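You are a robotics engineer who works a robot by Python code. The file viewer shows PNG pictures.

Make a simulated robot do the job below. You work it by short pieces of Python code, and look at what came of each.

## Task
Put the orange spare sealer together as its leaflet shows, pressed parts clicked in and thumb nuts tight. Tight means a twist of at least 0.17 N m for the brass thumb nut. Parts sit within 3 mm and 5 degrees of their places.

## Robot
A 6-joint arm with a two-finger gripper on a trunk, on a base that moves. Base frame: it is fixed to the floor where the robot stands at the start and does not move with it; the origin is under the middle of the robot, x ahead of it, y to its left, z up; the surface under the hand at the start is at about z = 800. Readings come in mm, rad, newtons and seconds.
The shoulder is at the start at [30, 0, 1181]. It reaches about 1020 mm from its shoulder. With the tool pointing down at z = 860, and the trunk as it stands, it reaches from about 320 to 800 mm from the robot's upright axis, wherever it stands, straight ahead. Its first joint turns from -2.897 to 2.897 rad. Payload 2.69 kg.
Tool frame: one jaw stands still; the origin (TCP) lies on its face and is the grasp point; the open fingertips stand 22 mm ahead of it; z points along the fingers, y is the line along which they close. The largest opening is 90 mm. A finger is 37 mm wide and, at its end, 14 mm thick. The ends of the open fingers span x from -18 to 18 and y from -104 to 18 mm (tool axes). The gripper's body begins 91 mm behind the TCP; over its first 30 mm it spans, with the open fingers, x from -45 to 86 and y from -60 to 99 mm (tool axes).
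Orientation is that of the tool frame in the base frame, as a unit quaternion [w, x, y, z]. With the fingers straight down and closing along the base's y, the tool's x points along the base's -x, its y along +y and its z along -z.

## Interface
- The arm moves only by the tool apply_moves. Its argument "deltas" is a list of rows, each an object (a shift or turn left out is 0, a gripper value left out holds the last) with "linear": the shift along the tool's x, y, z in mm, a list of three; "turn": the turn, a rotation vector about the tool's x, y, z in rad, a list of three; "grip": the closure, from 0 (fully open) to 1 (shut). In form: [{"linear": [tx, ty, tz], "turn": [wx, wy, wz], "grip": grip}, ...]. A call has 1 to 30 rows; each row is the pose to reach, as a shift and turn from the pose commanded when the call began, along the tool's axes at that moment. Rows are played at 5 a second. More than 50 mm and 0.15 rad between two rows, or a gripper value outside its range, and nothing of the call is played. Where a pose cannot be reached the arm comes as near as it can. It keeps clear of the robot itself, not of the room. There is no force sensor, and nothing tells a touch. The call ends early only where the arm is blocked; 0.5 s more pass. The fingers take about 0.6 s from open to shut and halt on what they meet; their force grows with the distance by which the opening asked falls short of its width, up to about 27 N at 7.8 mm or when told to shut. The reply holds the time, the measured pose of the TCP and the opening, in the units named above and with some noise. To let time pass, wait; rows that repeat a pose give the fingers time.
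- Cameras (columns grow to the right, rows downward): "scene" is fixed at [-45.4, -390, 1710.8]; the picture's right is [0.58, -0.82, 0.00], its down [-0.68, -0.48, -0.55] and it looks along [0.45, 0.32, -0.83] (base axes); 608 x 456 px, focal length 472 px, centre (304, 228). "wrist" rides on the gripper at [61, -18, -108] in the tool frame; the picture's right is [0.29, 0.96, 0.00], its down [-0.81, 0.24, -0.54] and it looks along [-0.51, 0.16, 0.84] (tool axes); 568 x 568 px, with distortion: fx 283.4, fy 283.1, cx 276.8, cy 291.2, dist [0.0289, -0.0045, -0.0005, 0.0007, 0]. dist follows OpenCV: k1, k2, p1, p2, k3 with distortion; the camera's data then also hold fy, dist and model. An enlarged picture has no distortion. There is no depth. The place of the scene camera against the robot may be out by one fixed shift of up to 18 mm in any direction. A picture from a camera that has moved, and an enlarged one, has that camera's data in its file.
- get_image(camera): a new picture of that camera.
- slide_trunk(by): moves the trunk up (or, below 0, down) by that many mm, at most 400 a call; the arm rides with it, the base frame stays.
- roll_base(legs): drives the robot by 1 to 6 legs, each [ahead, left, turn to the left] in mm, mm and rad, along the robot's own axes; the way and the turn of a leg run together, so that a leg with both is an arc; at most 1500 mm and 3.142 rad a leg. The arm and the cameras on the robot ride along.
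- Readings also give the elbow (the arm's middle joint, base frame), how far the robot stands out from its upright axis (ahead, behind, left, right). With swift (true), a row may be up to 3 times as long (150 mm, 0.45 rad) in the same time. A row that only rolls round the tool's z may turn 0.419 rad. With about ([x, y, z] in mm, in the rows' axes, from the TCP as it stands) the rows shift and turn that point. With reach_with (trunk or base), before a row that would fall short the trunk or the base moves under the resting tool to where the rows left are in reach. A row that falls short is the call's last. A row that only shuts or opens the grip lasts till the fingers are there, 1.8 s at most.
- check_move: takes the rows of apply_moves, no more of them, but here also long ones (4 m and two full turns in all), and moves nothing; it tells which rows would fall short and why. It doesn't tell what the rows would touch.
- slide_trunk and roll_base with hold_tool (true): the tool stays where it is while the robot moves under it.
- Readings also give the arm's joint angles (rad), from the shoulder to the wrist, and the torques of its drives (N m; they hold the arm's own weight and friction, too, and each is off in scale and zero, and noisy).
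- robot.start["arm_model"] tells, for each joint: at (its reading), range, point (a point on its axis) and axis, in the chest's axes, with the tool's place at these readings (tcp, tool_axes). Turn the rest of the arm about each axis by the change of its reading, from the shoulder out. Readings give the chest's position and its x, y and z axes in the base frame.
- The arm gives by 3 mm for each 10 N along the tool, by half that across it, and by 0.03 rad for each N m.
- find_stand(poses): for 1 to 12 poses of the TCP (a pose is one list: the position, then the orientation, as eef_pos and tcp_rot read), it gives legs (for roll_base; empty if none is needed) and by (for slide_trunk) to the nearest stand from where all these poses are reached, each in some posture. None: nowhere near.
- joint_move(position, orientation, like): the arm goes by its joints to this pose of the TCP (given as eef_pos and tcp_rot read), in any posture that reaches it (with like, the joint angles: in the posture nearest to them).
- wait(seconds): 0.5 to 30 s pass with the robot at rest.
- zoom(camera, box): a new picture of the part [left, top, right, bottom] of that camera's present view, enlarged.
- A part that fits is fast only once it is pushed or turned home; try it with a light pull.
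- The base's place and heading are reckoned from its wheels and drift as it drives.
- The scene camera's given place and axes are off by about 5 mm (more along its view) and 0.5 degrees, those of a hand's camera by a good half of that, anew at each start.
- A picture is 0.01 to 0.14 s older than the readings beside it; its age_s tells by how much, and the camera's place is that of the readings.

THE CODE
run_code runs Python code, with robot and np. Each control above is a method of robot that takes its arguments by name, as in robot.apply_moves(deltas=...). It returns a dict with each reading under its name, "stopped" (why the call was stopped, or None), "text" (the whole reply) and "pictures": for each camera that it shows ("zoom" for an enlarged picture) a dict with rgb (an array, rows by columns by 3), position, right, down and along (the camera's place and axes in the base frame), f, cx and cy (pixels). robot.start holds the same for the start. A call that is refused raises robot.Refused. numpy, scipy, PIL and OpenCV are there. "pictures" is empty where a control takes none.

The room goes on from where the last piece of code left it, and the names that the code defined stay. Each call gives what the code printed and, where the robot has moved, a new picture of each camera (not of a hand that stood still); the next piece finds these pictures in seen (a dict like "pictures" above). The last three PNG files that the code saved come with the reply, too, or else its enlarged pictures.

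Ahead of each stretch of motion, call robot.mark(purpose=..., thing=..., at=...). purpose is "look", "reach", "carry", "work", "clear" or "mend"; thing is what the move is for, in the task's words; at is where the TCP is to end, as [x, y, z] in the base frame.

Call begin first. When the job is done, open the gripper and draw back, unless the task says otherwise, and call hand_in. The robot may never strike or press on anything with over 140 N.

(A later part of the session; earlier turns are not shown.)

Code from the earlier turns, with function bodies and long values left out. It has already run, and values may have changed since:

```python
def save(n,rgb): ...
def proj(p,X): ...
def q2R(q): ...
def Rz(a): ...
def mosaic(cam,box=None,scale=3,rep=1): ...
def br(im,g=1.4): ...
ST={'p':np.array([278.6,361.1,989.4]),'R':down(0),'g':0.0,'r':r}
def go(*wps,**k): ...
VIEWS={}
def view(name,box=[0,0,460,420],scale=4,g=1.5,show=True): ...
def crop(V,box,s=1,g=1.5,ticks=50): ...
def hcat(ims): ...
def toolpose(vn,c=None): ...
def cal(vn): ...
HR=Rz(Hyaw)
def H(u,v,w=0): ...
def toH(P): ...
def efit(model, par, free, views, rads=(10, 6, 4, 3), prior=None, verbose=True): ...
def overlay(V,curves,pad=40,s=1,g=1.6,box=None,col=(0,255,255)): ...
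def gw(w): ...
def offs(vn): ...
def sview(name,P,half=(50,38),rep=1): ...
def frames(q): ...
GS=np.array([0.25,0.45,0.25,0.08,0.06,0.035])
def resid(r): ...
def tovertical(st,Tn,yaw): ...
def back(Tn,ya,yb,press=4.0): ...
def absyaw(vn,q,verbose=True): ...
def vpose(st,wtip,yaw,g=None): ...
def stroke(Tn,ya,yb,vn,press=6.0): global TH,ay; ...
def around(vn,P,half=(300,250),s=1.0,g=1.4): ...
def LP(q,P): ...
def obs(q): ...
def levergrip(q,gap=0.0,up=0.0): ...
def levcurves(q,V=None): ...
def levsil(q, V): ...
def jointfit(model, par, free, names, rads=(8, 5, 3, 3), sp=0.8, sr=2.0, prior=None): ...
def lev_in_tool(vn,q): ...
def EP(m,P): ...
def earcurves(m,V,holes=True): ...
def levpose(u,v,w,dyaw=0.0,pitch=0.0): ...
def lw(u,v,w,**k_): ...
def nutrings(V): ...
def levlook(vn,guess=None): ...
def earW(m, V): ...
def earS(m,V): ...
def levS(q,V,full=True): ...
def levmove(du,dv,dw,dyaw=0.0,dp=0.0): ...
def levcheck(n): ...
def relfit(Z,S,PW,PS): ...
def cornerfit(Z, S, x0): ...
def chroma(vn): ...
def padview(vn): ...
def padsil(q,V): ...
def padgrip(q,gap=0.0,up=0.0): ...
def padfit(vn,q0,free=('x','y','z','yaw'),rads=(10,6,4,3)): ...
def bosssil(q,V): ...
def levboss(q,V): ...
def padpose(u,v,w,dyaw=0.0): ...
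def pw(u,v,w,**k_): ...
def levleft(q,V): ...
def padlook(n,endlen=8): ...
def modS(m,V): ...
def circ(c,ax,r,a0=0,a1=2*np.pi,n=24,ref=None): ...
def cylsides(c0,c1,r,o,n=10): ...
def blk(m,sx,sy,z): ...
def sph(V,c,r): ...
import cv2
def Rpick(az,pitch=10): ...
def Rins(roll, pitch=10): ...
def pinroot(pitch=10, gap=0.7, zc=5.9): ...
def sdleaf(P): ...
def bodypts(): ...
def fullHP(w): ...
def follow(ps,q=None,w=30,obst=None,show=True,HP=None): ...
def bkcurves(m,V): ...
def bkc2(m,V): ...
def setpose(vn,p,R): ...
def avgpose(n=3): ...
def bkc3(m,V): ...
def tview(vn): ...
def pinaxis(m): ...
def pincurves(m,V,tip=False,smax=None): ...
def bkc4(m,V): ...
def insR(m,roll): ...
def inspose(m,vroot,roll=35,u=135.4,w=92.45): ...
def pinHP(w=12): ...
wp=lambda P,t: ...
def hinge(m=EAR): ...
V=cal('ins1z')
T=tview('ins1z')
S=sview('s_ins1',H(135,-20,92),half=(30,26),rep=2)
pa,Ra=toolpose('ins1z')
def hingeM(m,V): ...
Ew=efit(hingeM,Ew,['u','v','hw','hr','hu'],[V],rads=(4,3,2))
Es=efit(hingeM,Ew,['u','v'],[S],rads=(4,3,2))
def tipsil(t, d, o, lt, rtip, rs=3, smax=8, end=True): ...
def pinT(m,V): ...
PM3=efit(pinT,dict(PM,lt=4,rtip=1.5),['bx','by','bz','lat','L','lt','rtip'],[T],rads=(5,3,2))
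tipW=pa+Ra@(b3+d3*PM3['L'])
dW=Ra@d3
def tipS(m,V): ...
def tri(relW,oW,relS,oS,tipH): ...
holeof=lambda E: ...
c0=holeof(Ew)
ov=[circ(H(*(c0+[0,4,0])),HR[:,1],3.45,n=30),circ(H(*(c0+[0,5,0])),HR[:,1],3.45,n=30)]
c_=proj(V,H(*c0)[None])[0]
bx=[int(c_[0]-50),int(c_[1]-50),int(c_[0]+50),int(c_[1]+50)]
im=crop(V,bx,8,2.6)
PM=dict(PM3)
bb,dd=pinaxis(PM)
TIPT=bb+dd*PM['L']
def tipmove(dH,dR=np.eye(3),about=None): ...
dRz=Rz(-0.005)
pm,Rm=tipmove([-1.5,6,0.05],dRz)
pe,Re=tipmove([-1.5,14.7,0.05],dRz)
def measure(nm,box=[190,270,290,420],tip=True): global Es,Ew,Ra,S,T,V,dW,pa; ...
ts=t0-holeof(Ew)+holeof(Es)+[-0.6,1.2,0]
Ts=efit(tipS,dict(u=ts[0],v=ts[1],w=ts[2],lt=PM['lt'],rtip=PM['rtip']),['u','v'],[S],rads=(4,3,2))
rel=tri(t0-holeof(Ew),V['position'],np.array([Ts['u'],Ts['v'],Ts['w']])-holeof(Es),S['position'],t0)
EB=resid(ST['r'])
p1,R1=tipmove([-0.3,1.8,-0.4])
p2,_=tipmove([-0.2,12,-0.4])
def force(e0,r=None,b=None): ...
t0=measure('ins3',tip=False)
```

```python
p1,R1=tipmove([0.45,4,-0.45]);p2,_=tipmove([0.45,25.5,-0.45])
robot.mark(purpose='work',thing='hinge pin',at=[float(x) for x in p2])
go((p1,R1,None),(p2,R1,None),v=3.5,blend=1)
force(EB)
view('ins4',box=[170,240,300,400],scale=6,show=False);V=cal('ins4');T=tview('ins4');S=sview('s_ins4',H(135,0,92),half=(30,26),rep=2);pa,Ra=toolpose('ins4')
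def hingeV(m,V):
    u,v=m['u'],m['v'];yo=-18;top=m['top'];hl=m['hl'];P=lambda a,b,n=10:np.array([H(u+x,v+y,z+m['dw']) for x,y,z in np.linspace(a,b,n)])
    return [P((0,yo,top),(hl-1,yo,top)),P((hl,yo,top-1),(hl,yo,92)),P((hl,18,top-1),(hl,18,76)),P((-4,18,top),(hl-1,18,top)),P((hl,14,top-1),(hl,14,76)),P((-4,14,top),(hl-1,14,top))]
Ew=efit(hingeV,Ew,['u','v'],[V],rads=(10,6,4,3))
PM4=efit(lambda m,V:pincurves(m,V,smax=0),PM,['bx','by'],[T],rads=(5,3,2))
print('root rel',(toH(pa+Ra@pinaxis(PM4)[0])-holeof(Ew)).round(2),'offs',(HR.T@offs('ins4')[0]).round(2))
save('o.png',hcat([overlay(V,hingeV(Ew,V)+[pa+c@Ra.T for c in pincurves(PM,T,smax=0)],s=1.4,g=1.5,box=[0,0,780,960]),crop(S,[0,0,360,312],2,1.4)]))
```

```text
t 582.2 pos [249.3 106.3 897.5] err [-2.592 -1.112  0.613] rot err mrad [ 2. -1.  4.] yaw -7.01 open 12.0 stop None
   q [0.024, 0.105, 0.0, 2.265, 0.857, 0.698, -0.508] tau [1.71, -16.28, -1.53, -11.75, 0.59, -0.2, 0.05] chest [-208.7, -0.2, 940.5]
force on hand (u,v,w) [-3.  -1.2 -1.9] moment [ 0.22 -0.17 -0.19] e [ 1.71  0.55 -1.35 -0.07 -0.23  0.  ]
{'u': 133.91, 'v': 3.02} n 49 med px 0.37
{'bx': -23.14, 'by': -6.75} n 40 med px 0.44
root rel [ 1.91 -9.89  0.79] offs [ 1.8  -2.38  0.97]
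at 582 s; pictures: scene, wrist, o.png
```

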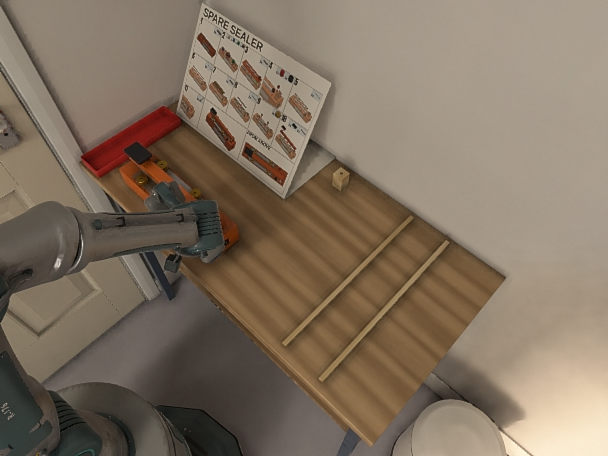

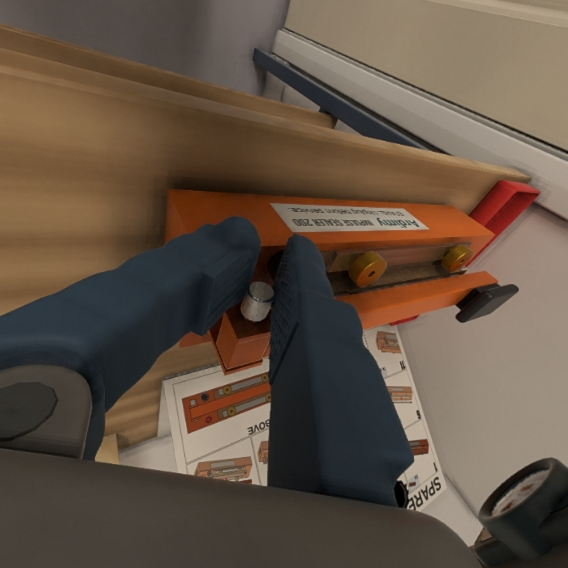

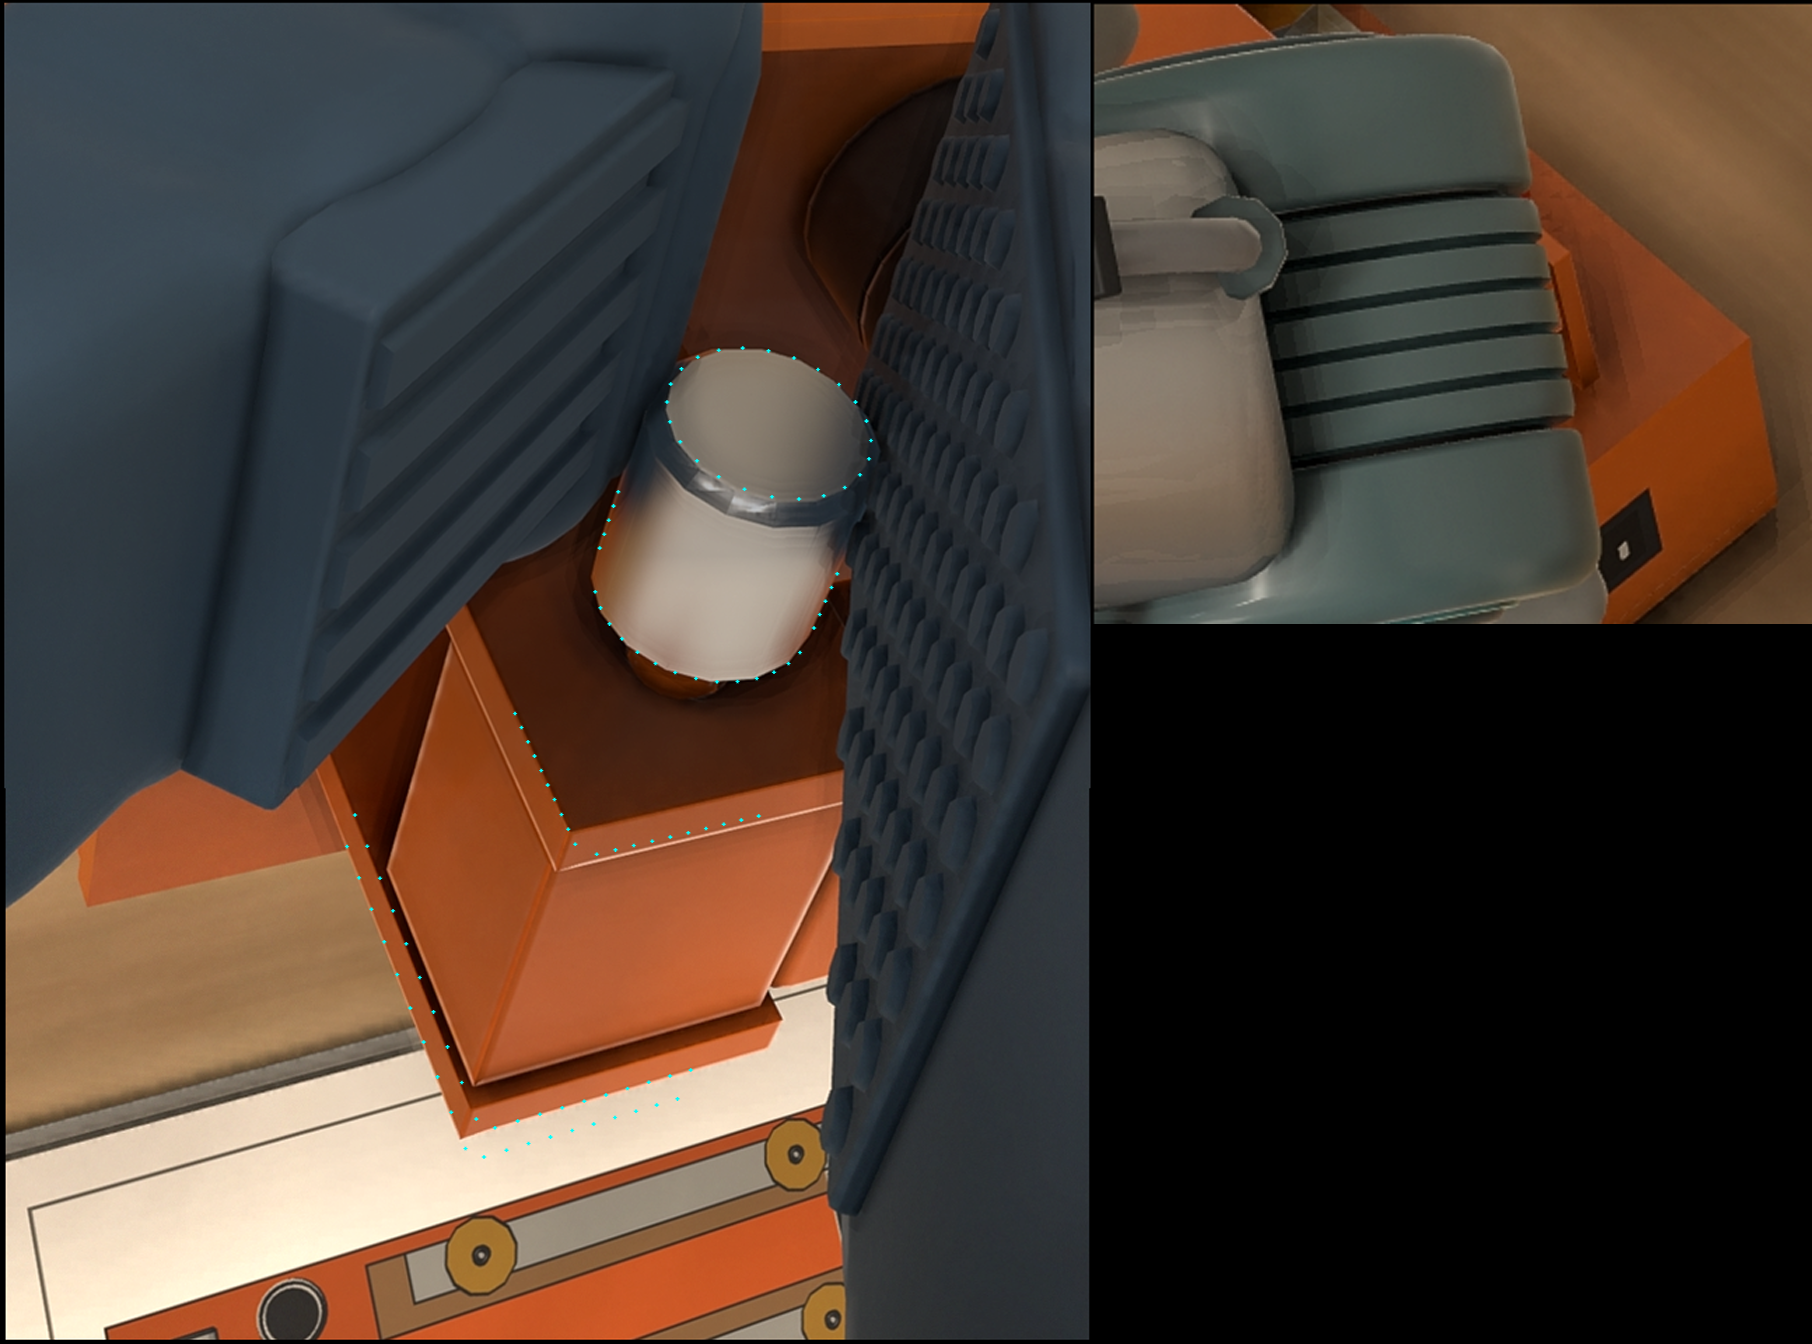

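```python
Ew=efit(hingeV,dict(Ew,u=134.6,v=0),['u','v'],[V],rads=(8,6,4,3))
print('root rel',(toH(pa+Ra@pinaxis(PM4)[0])-holeof(Ew)).round(2))
ray=toH(pa+Ra@bb)-toH(V['position']);ray/=np.linalg.norm(ray);print(ray)
def gapnow(Ew,pm):
    r_=toH(pa+Ra@pinaxis(pm)[0])-holeof(Ew);ray=toH(pa+Ra@bb)-toH(V['position']);ray/=np.linalg.norm(ray)
    t=-(r_[[0,2]]@ray[[0,2]])/(ray[[0,2]]@ray[[0,2]]);print('on-axis root rel',(r_+t*ray).round(2),'t %.1f'%t)
gapnow(Ew,PM4)
save('o.png',overlay(V,hingeV(Ew,V)+[circ(H(*holeof(Ew)),HR[:,1],3.45)],s=2,g=1.6,box=[200,200,700,860]))
```

```text
{'u': 135.14, 'v': -0.06} n 60 med px 2.07
root rel [ 0.69 -6.8   0.79]
[-0.441  0.718 -0.538]
on-axis root rel [ 0.02 -5.73 -0.02] t 1.5
at 582 s; pictures: o.png
```

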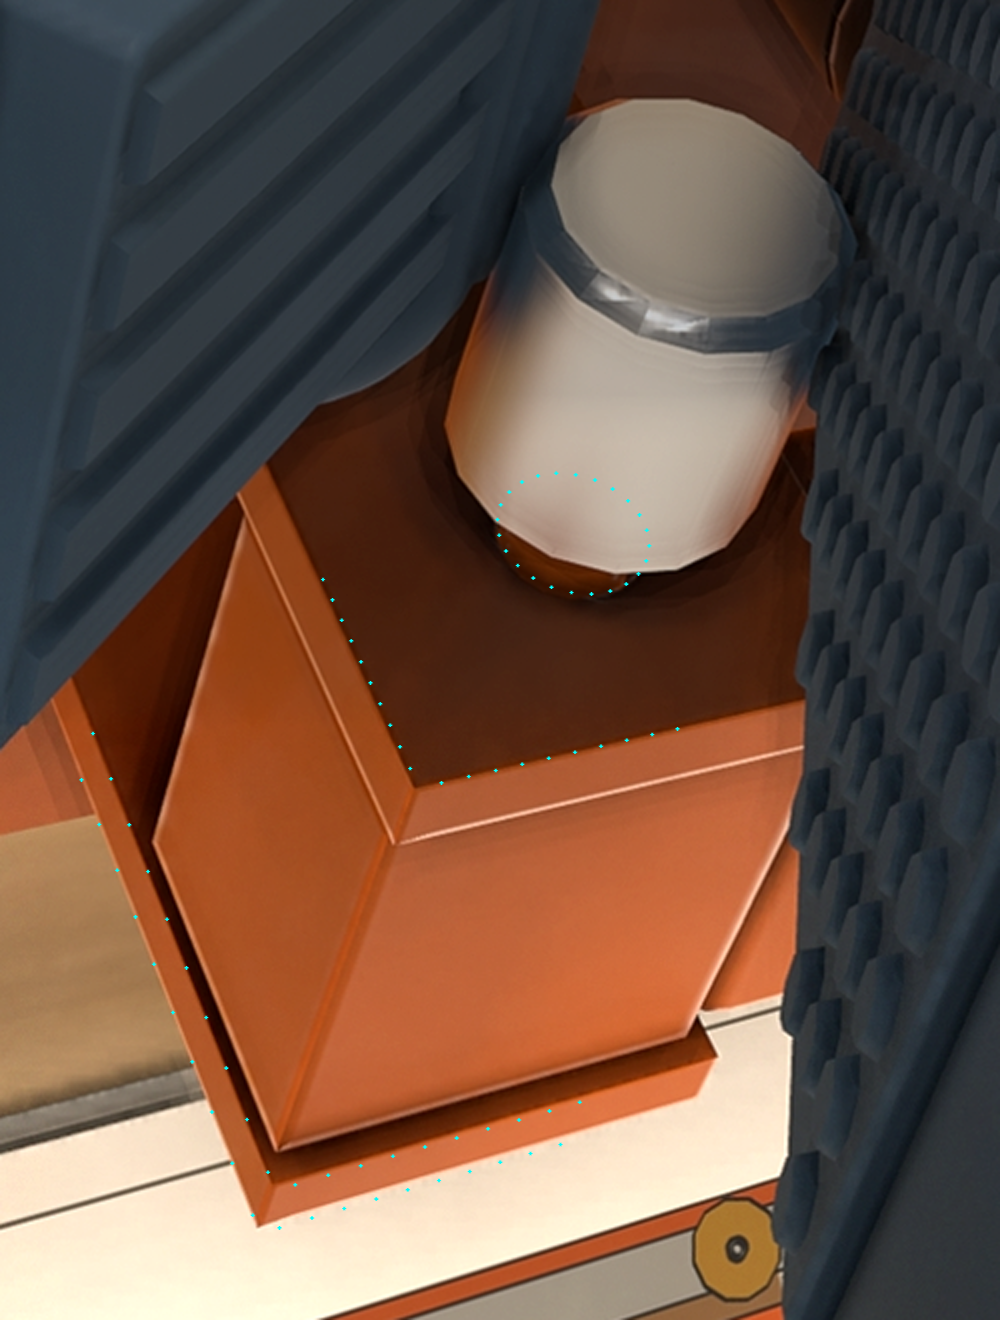

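```python
Sref=sview('s_ref',H(158,46,50),half=(16,16),rep=2)
p2,R1=tipmove([0,8.5,0])
robot.mark(purpose='work',thing='hinge pin',at=[float(x) for x in p2])
E4=resid(ST['r'])
go((p2,R1,None),v=2)
force(E4);force(EB)
def hingeN(m,V):
    u,v=m['u'],m['v'];yo=-18;top=m['top'];hl=m['hl'];P=lambda a,b,n=10:np.array([H(u+x,v+y,z+m['dw']) for x,y,z in np.linspace(a,b,n)])
    return [P((-3,yo,top),(hl-1,yo,top)),P((hl,yo,top-1),(hl,yo,94)),P((-3,-14,top),(hl-1,-14,top)),P((hl,-14,top-1),(hl,-14,92))]
def look(nm,v0=0):
    global V,T,S,pa,Ra,Ew,PM4
    view(nm,box=[170,240,300,400],scale=6,show=False);V=cal(nm);T=tview(nm);S=sview('s_'+nm,H(158,46,50),half=(16,16),rep=2);pa,Ra=toolpose(nm)
    Ew=efit(hingeN,dict(Ew,v=v0),['u','v'],[V],rads=(10,6,4,3))
    PM4=efit(lambda m,V:pincurves(m,V,smax=0),PM4,['bx','by'],[T],rads=(6,3,2))
    gapnow(Ew,PM4);print('offs',(HR.T@offs(nm)[0]).round(2))
    g=lambda X:cv2.cvtColor(X['rgb'],cv2.COLOR_RGB2GRAY).astype(np.float32)
    save('o.png',hcat([overlay(V,hingeN(Ew,V)+[pa+c@Ra.T for c in pincurves(PM4,T,smax=0)],s=1.4,g=1.6,box=[0,0,780,960]),np.vstack([crop(Sref,[0,0,192,192],3,1.4),crop(S,[0,0,192,192],3,1.4)])]))
look('ins5',0.8)
```

```text
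t 583.5 pos [257.7 104.  897. ] err [-2.613 -2.253  0.113] rot err mrad [ 2. -1.  4.] yaw -7.01 open 12.0 stop None
   q [0.026, 0.12, 0.0, 2.246, 0.853, 0.702, -0.504] tau [1.91, -16.87, -1.58, -13.4, 0.76, -0.75, 0.08] chest [-208.9, -0.2, 940.5]
force on hand (u,v,w) [ 0.4 -3.  -0.4] moment [0.1  0.09 0.01] e [ 0.2  -0.09 -1.62  0.17 -0.55  0.03]
force on hand (u,v,w) [-2.6 -4.3 -2.3] moment [ 0.32 -0.08 -0.18] e [ 1.91  0.46 -2.97  0.1  -0.78  0.03]
{'u': 135.84, 'v': 1.87} n 40 med px 0.24
{'bx': -23.16, 'by': -6.75} n 41 med px 0.54
on-axis root rel [ 0.12  0.44 -0.1 ] t 1.0
offs [ 2.38 -2.42  0.59]
at 584 s; pictures: scene, wrist, o.png
```

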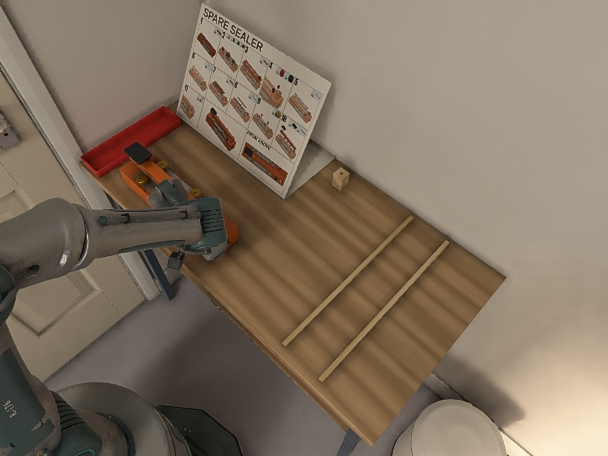

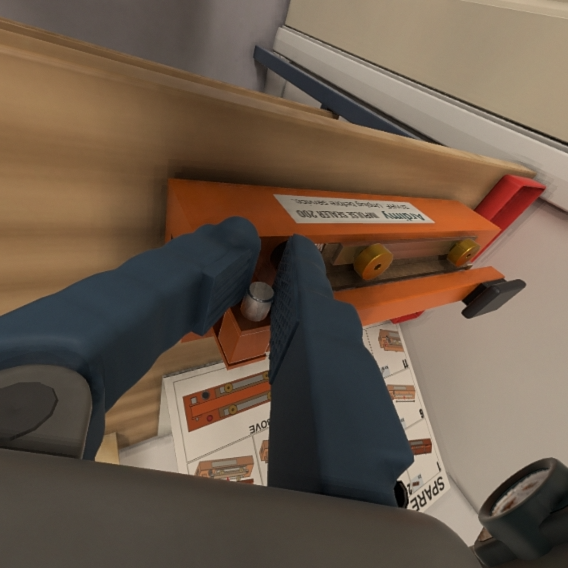

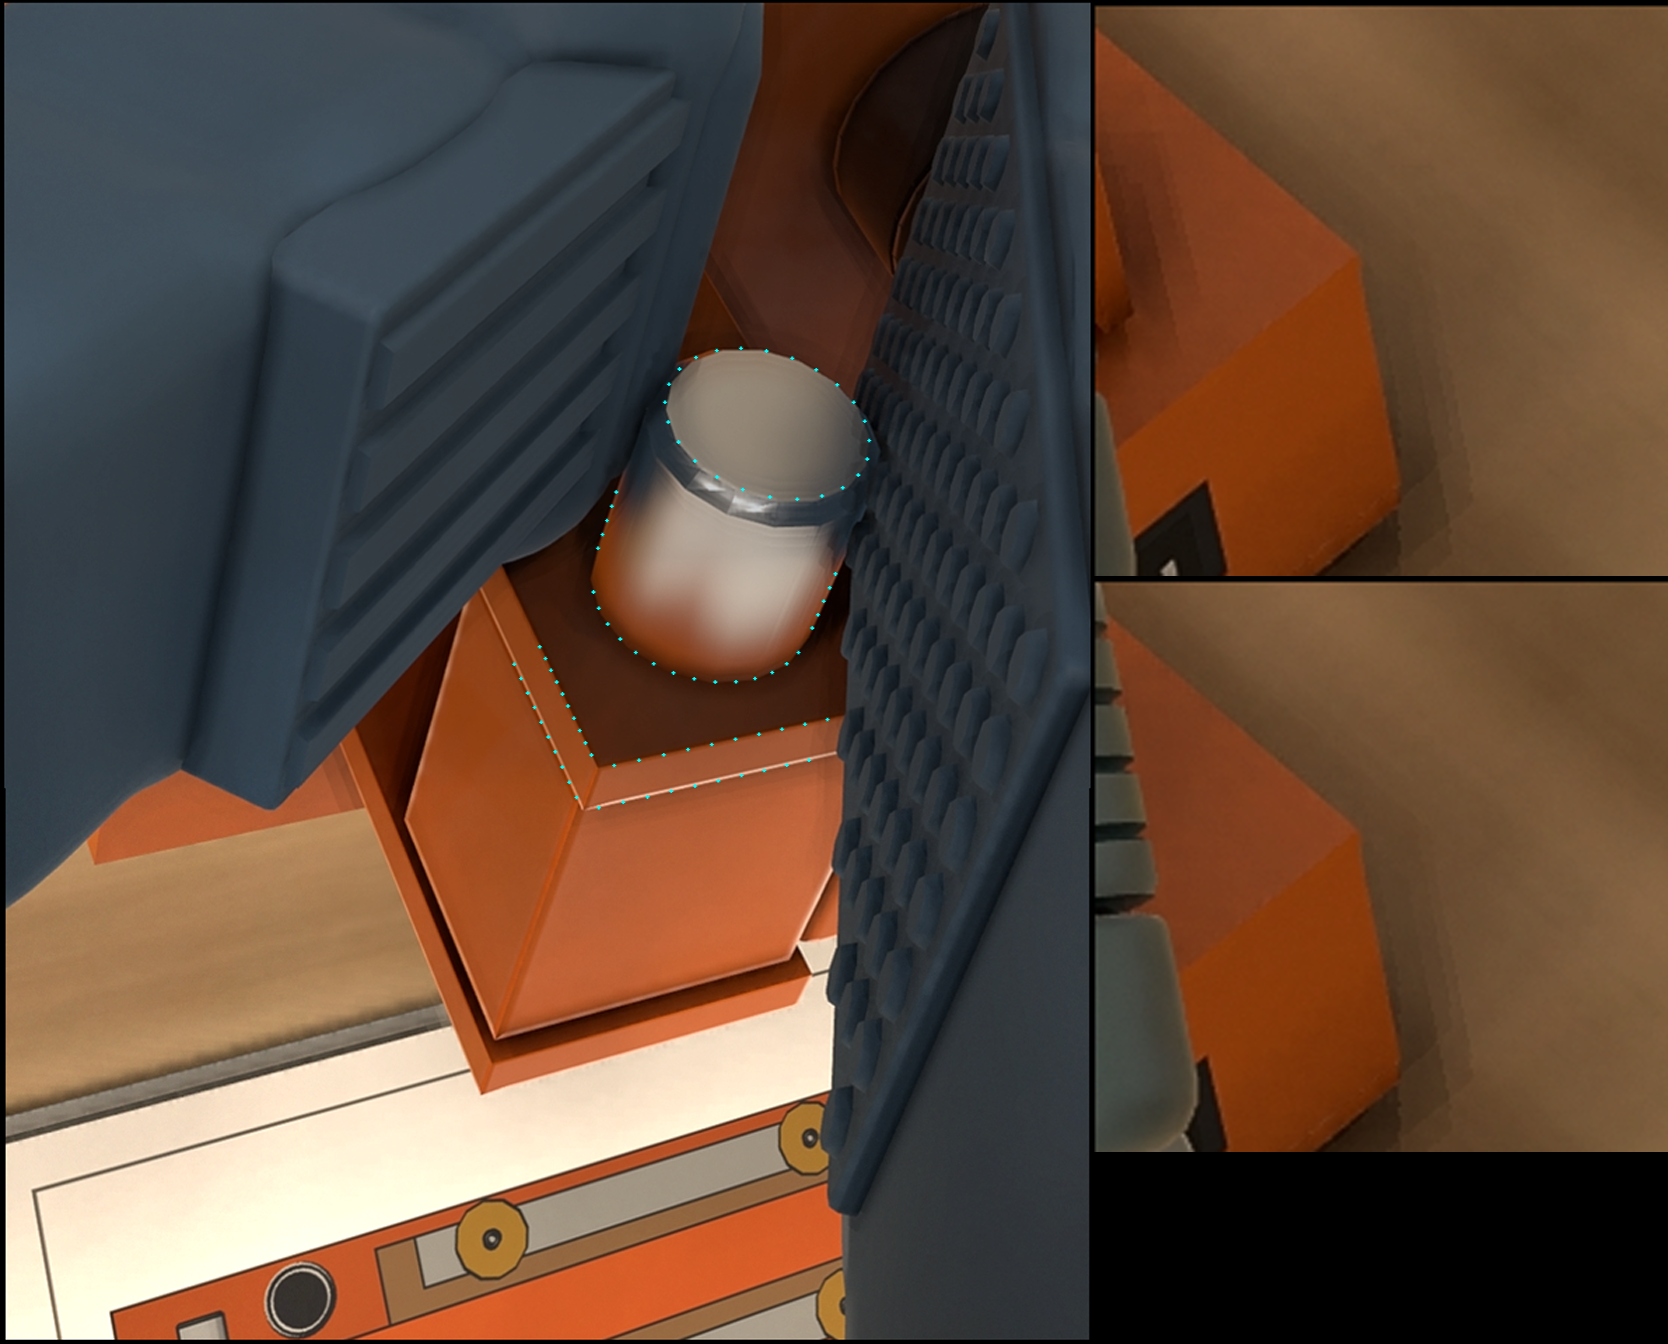

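```python
P_touch=ST['p']-HR@np.array([0,2.0,0])
p2,R1=tipmove([0,4,0])
go((p2,R1,None),v=2)
force(E4)
look('ins6',2.8)
```

```text
t 584.4 pos [257.8 104.8 897.1] err [-6.476 -0.908  0.213] rot err mrad [2. 7. 8.] yaw -7.03 open 12.0 stop None
   q [0.028, 0.129, 0.0, 2.236, 0.845, 0.71, -0.496] tau [2.5, -16.46, -1.42, -16.47, 1.28, -1.6, 0.05] chest [-208.0, -0.8, 940.4]
force on hand (u,v,w) [ 1.5 -9.1 -0.7] moment [ 0.3   0.   -0.09] e [ 0.79  0.6  -4.71  0.68 -1.4  -0.  ]
{'u': 135.81, 'v': 2.1} n 40 med px 0.15
{'bx': -23.17, 'by': -6.69} n 40 med px 0.41
on-axis root rel [-0.03  0.65  0.03] t 0.4
offs [ 2.03 -5.53  0.53]
at 584 s; pictures: scene, wrist, o.png
```

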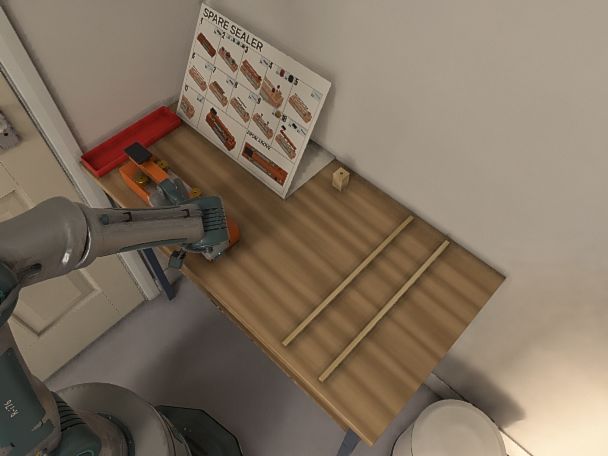

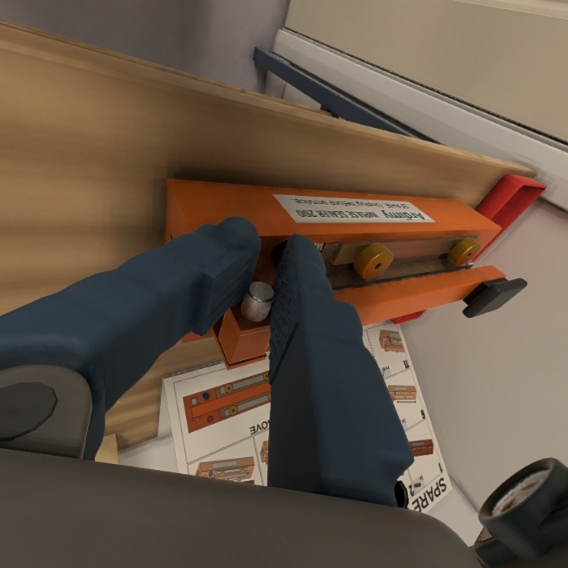

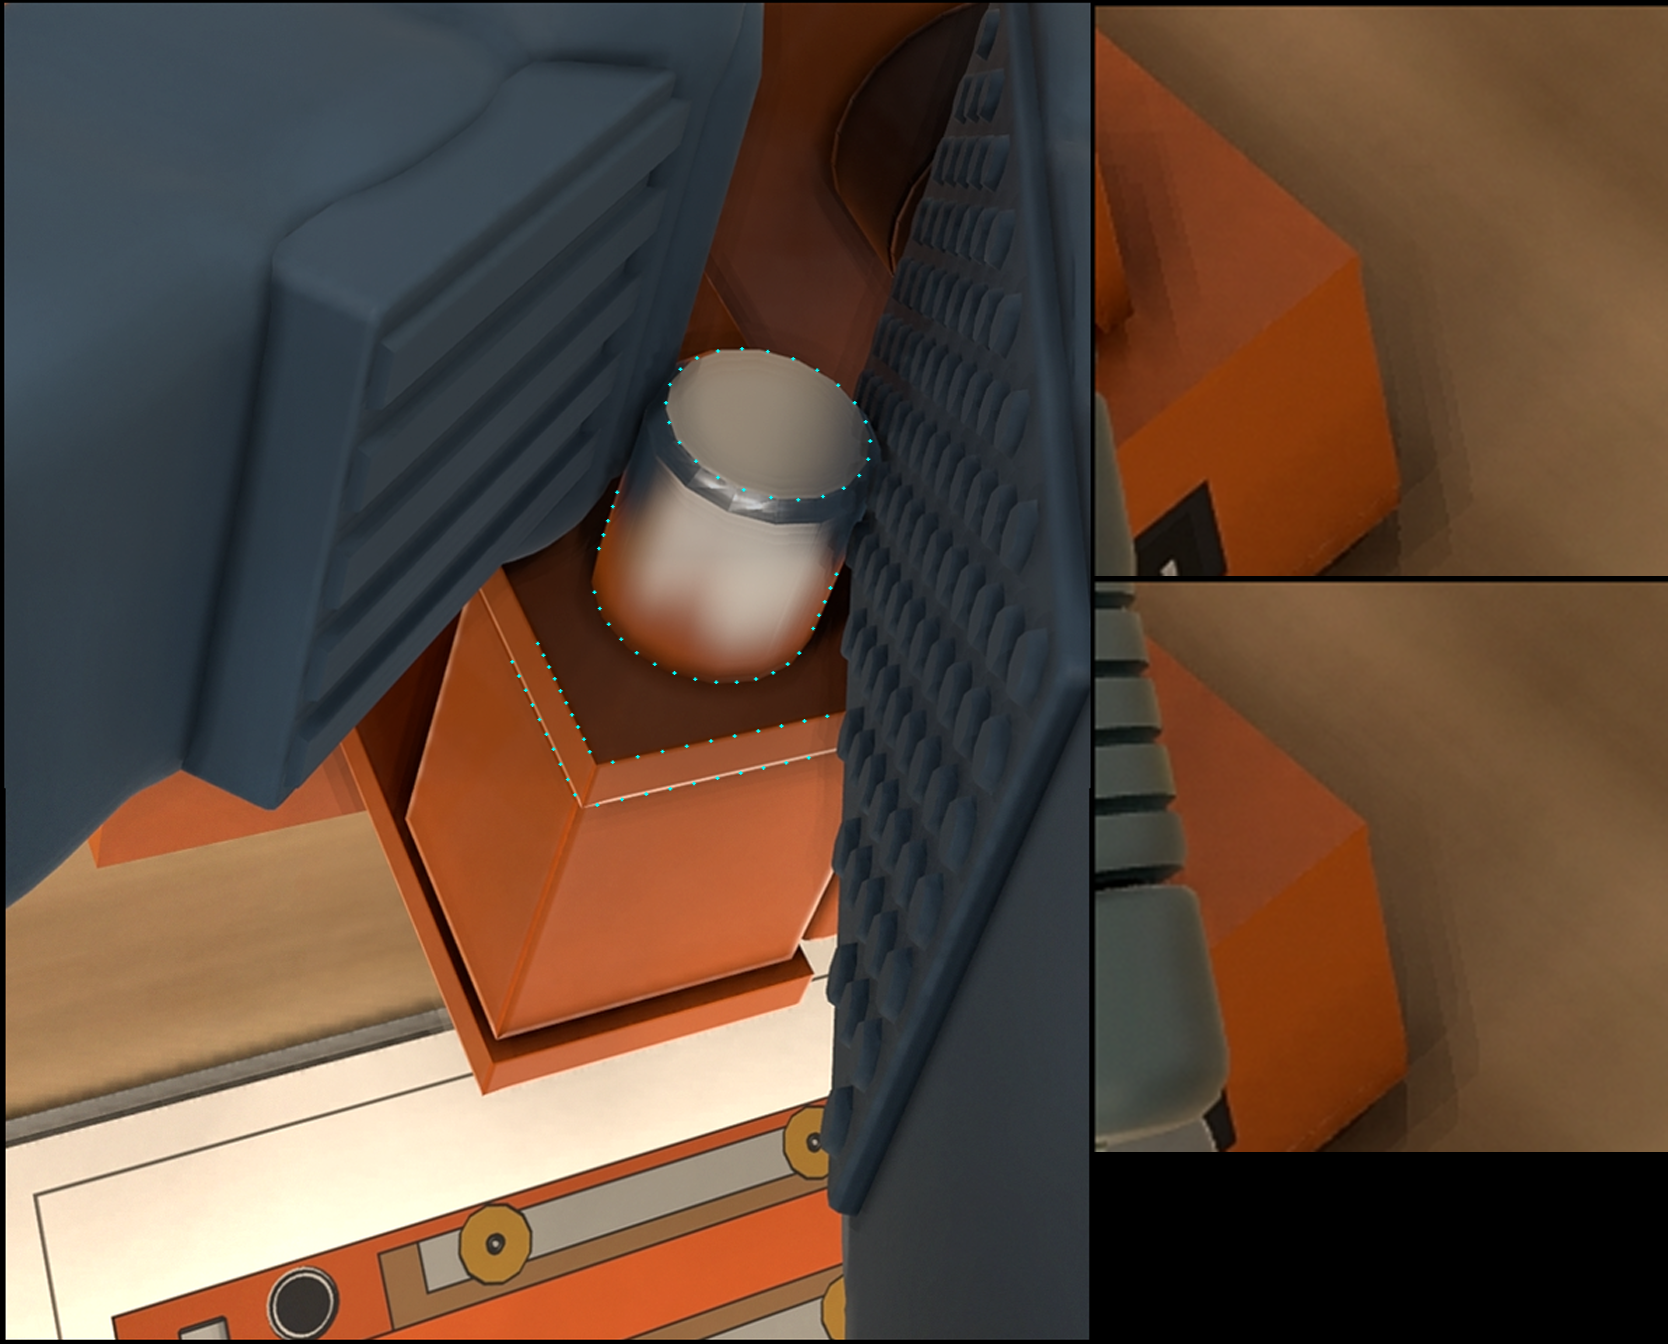

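```python
P_press=ST['p'].copy()
p2,R1=tipmove([0,-9.5,0])
robot.mark(purpose='work',thing='hinge pin',at=[float(x) for x in p2])
go((p2,R1,None),v=3)
force(E4);force(EB)
look('ins7',1.8)
```

```text
t 585.7 pos [251.5 105.4 897.6] err [-3.364 -1.603  0.713] rot err mrad [1. 1. 6.] yaw -6.92 open 12.0 stop None
   q [0.024, 0.112, 0.0, 2.257, 0.853, 0.703, -0.503] tau [0.66, -16.3, -1.74, -11.49, 0.49, 0.22, 0.1] chest [-207.9, -1.2, 940.3]
force on hand (u,v,w) [ 1.5  1.1 -0. ] moment [0.11 0.15 0.02] e [-1.05  0.2   0.26 -0.1   0.42  0.05]
force on hand (u,v,w) [-1.4 -0.2 -1.9] moment [ 0.33 -0.01 -0.16] e [ 0.66  0.75 -1.09 -0.17  0.19  0.05]
{'u': 136.2, 'v': 1.27} n 40 med px 0.09
{'bx': -23.21, 'by': -6.7} n 40 med px 0.58
on-axis root rel [-0.08 -4.66  0.06] t 0.6
offs [ 2.45 -2.42  0.61]
at 586 s; pictures: scene, wrist, o.png
```

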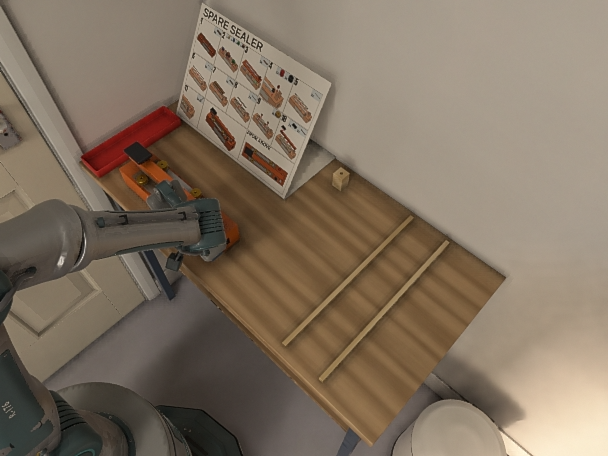

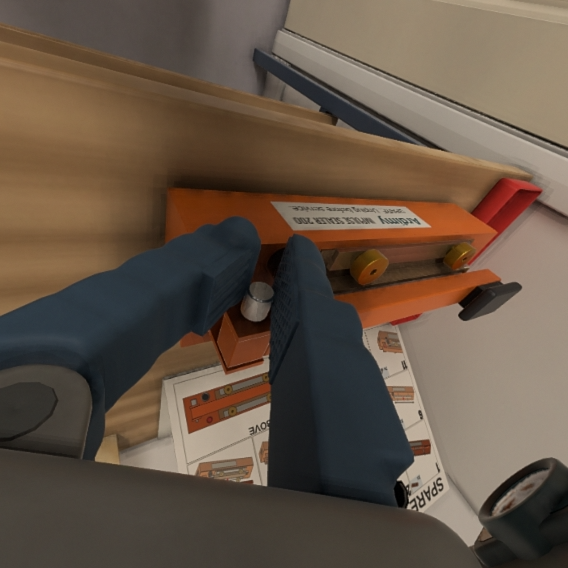

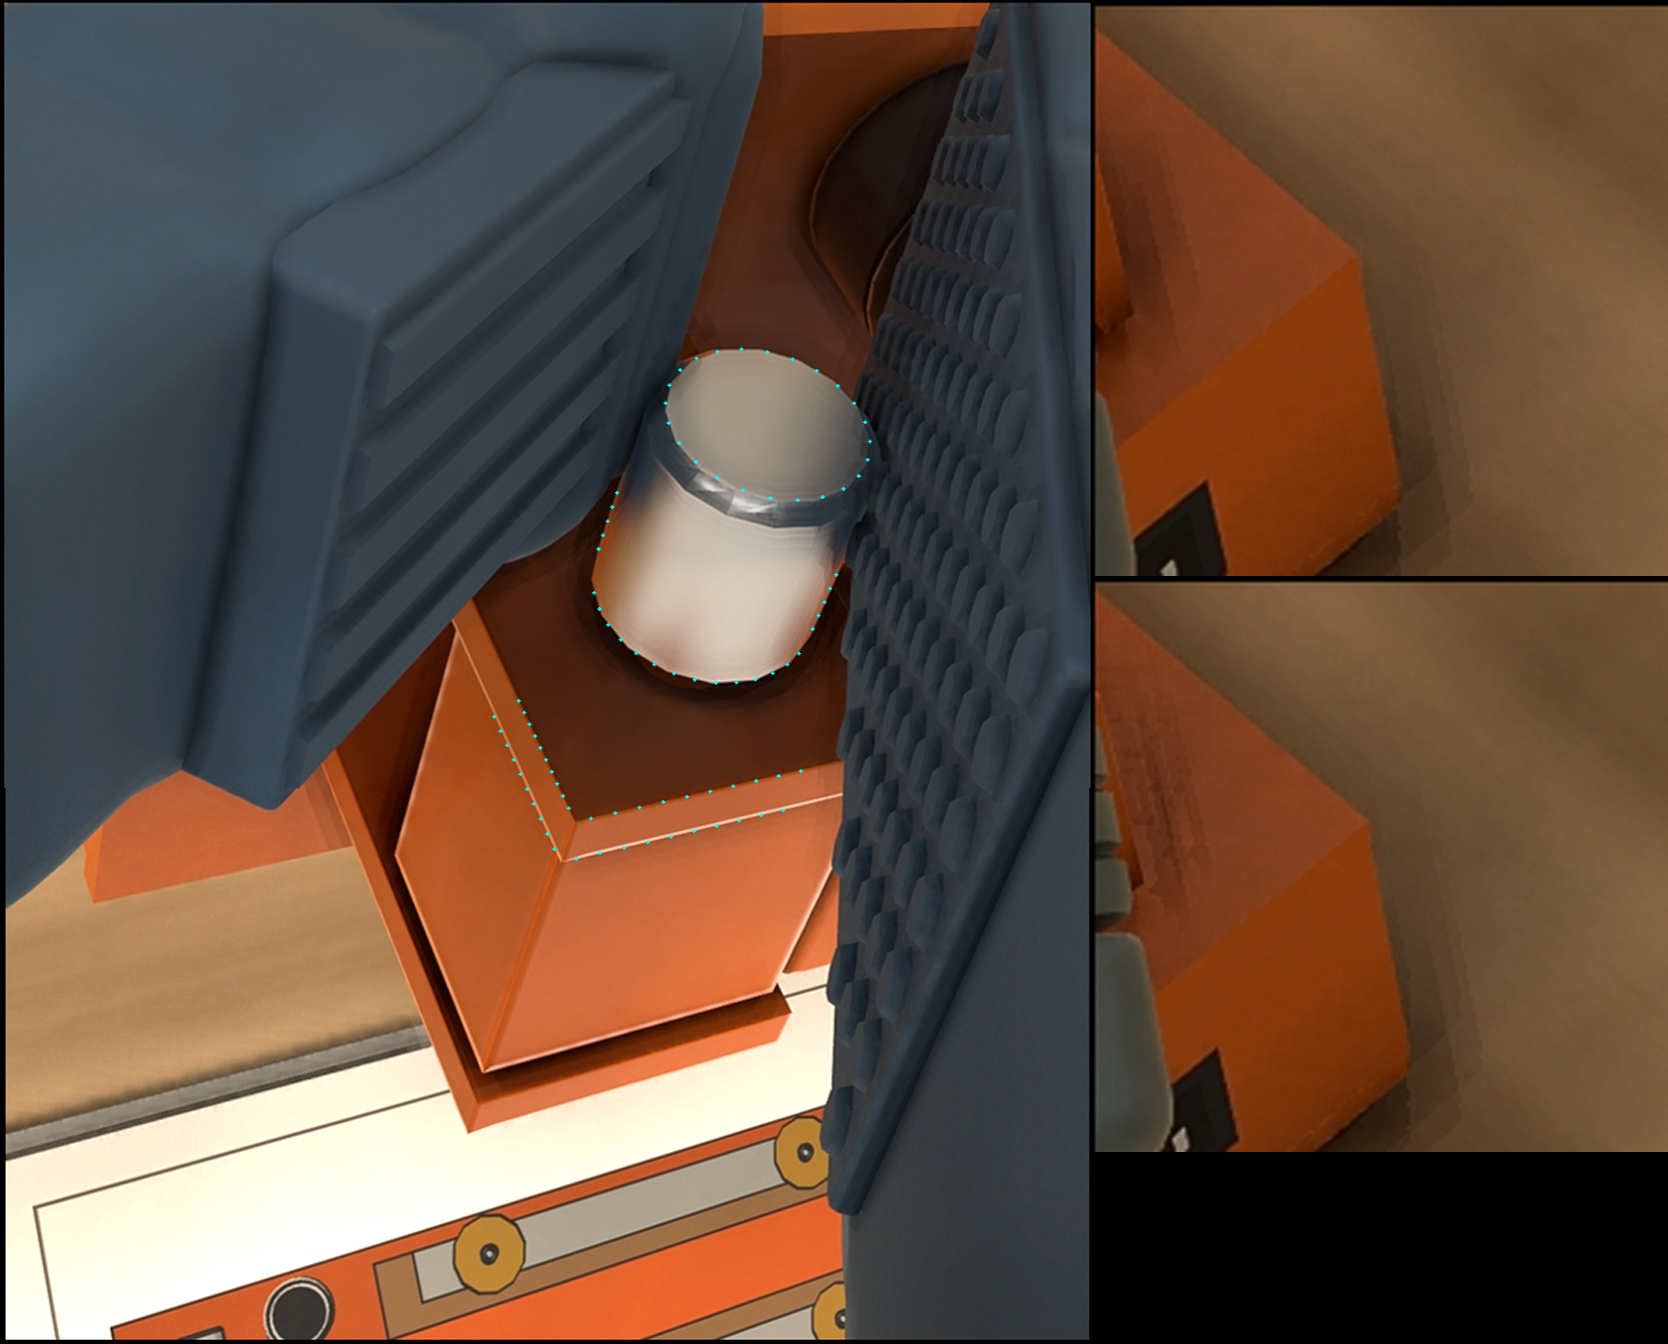

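```python
L_=mosaic('scene',[172,0,336,202],scale=6,rep=2)
save('o.png',cv2.resize(br(L_['rgb'],1.2),None,fx=1.3,fy=1.3,interpolation=cv2.INTER_CUBIC))
import glob;print([f for f in sorted(glob.glob('*.png')) if not f.startswith('W')][:200])
print([k for k in VIEWS if not k.startswith('W') ][:300])
```

```text
['S84.png', 'S85.png', 'S86.png', 'S89.png', 'S90.png', 'S92.png', 'S98.png', 'a.png', 'b.png', 'c.png', 'g.png', 'h_fuse.png', 'ins1.png', 'leaf.png', 'leafrect.png', 'o.png', 'pin1.png', 'sc.png', 't1.png', 't2.png', 'w.png', 'wr.png', 'z.png']
['S0', 'T1', 'T2', 'G3', 'L', 'h_fuse', 's1', 'h_timer', 's2', 'tmpa', 'tmpb', 's3', 'tmpc', 'N0', 'N1', 'N2', 'N3', 'sD', 'sW', 'N4', 'sA', 'sP', 'S44', 'S48', 'S49', 'S50', 'S51', 'S52', 'S53', 'S54', 'S56', 'S57', 'S58', 'S59', 'S60', 'S61', 'S64', 'S65', 'S65L', 'S65R', 'S66L', 'S66R', 'S67L', 'S67R', 'S68L', 'S68R', 'S69', 'S70', 'S72', 'S73', 'S75', 'S79', 'S80', 'S82', 'S83', 'S84', 'S85', 'S86', 'S89', 'S90', 'S91', 'S92', 'L2', 'SnA', 'SnB', 'SnC', 'SnD', 'Spad', 'S98', 'S101', 'S103', 'S104', 'S110', 'S124', 'SnA2', 'L3', 'S10', 'SL', 'Spad2', 'Shand', 'Swall', 'S235', 'S236', 'S237', 'S238', 'Spad2#', 'S239', 'S241', 'S243', 'S244', 'S244h', 'S245', 'S245h', 'S246', 'S246h', 'S247', 'S247h', 'S248h', 'Spin', 'Sjaw', 'pin1', 's_pin1', 'pin2', 'pin3', 'pin4', 'pin5', 's_pin5', 'ins1', 'ins1z', 's_ins1', 'ins2', 's_ins2', 'ins3', 's_ins3', 'ins4', 's_ins4', 's_ref', 'ins5', 's_ins5', 'ins6', 's_ins6', 'ins7', 's_ins7']
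at 586 s; pictures: o.png
```

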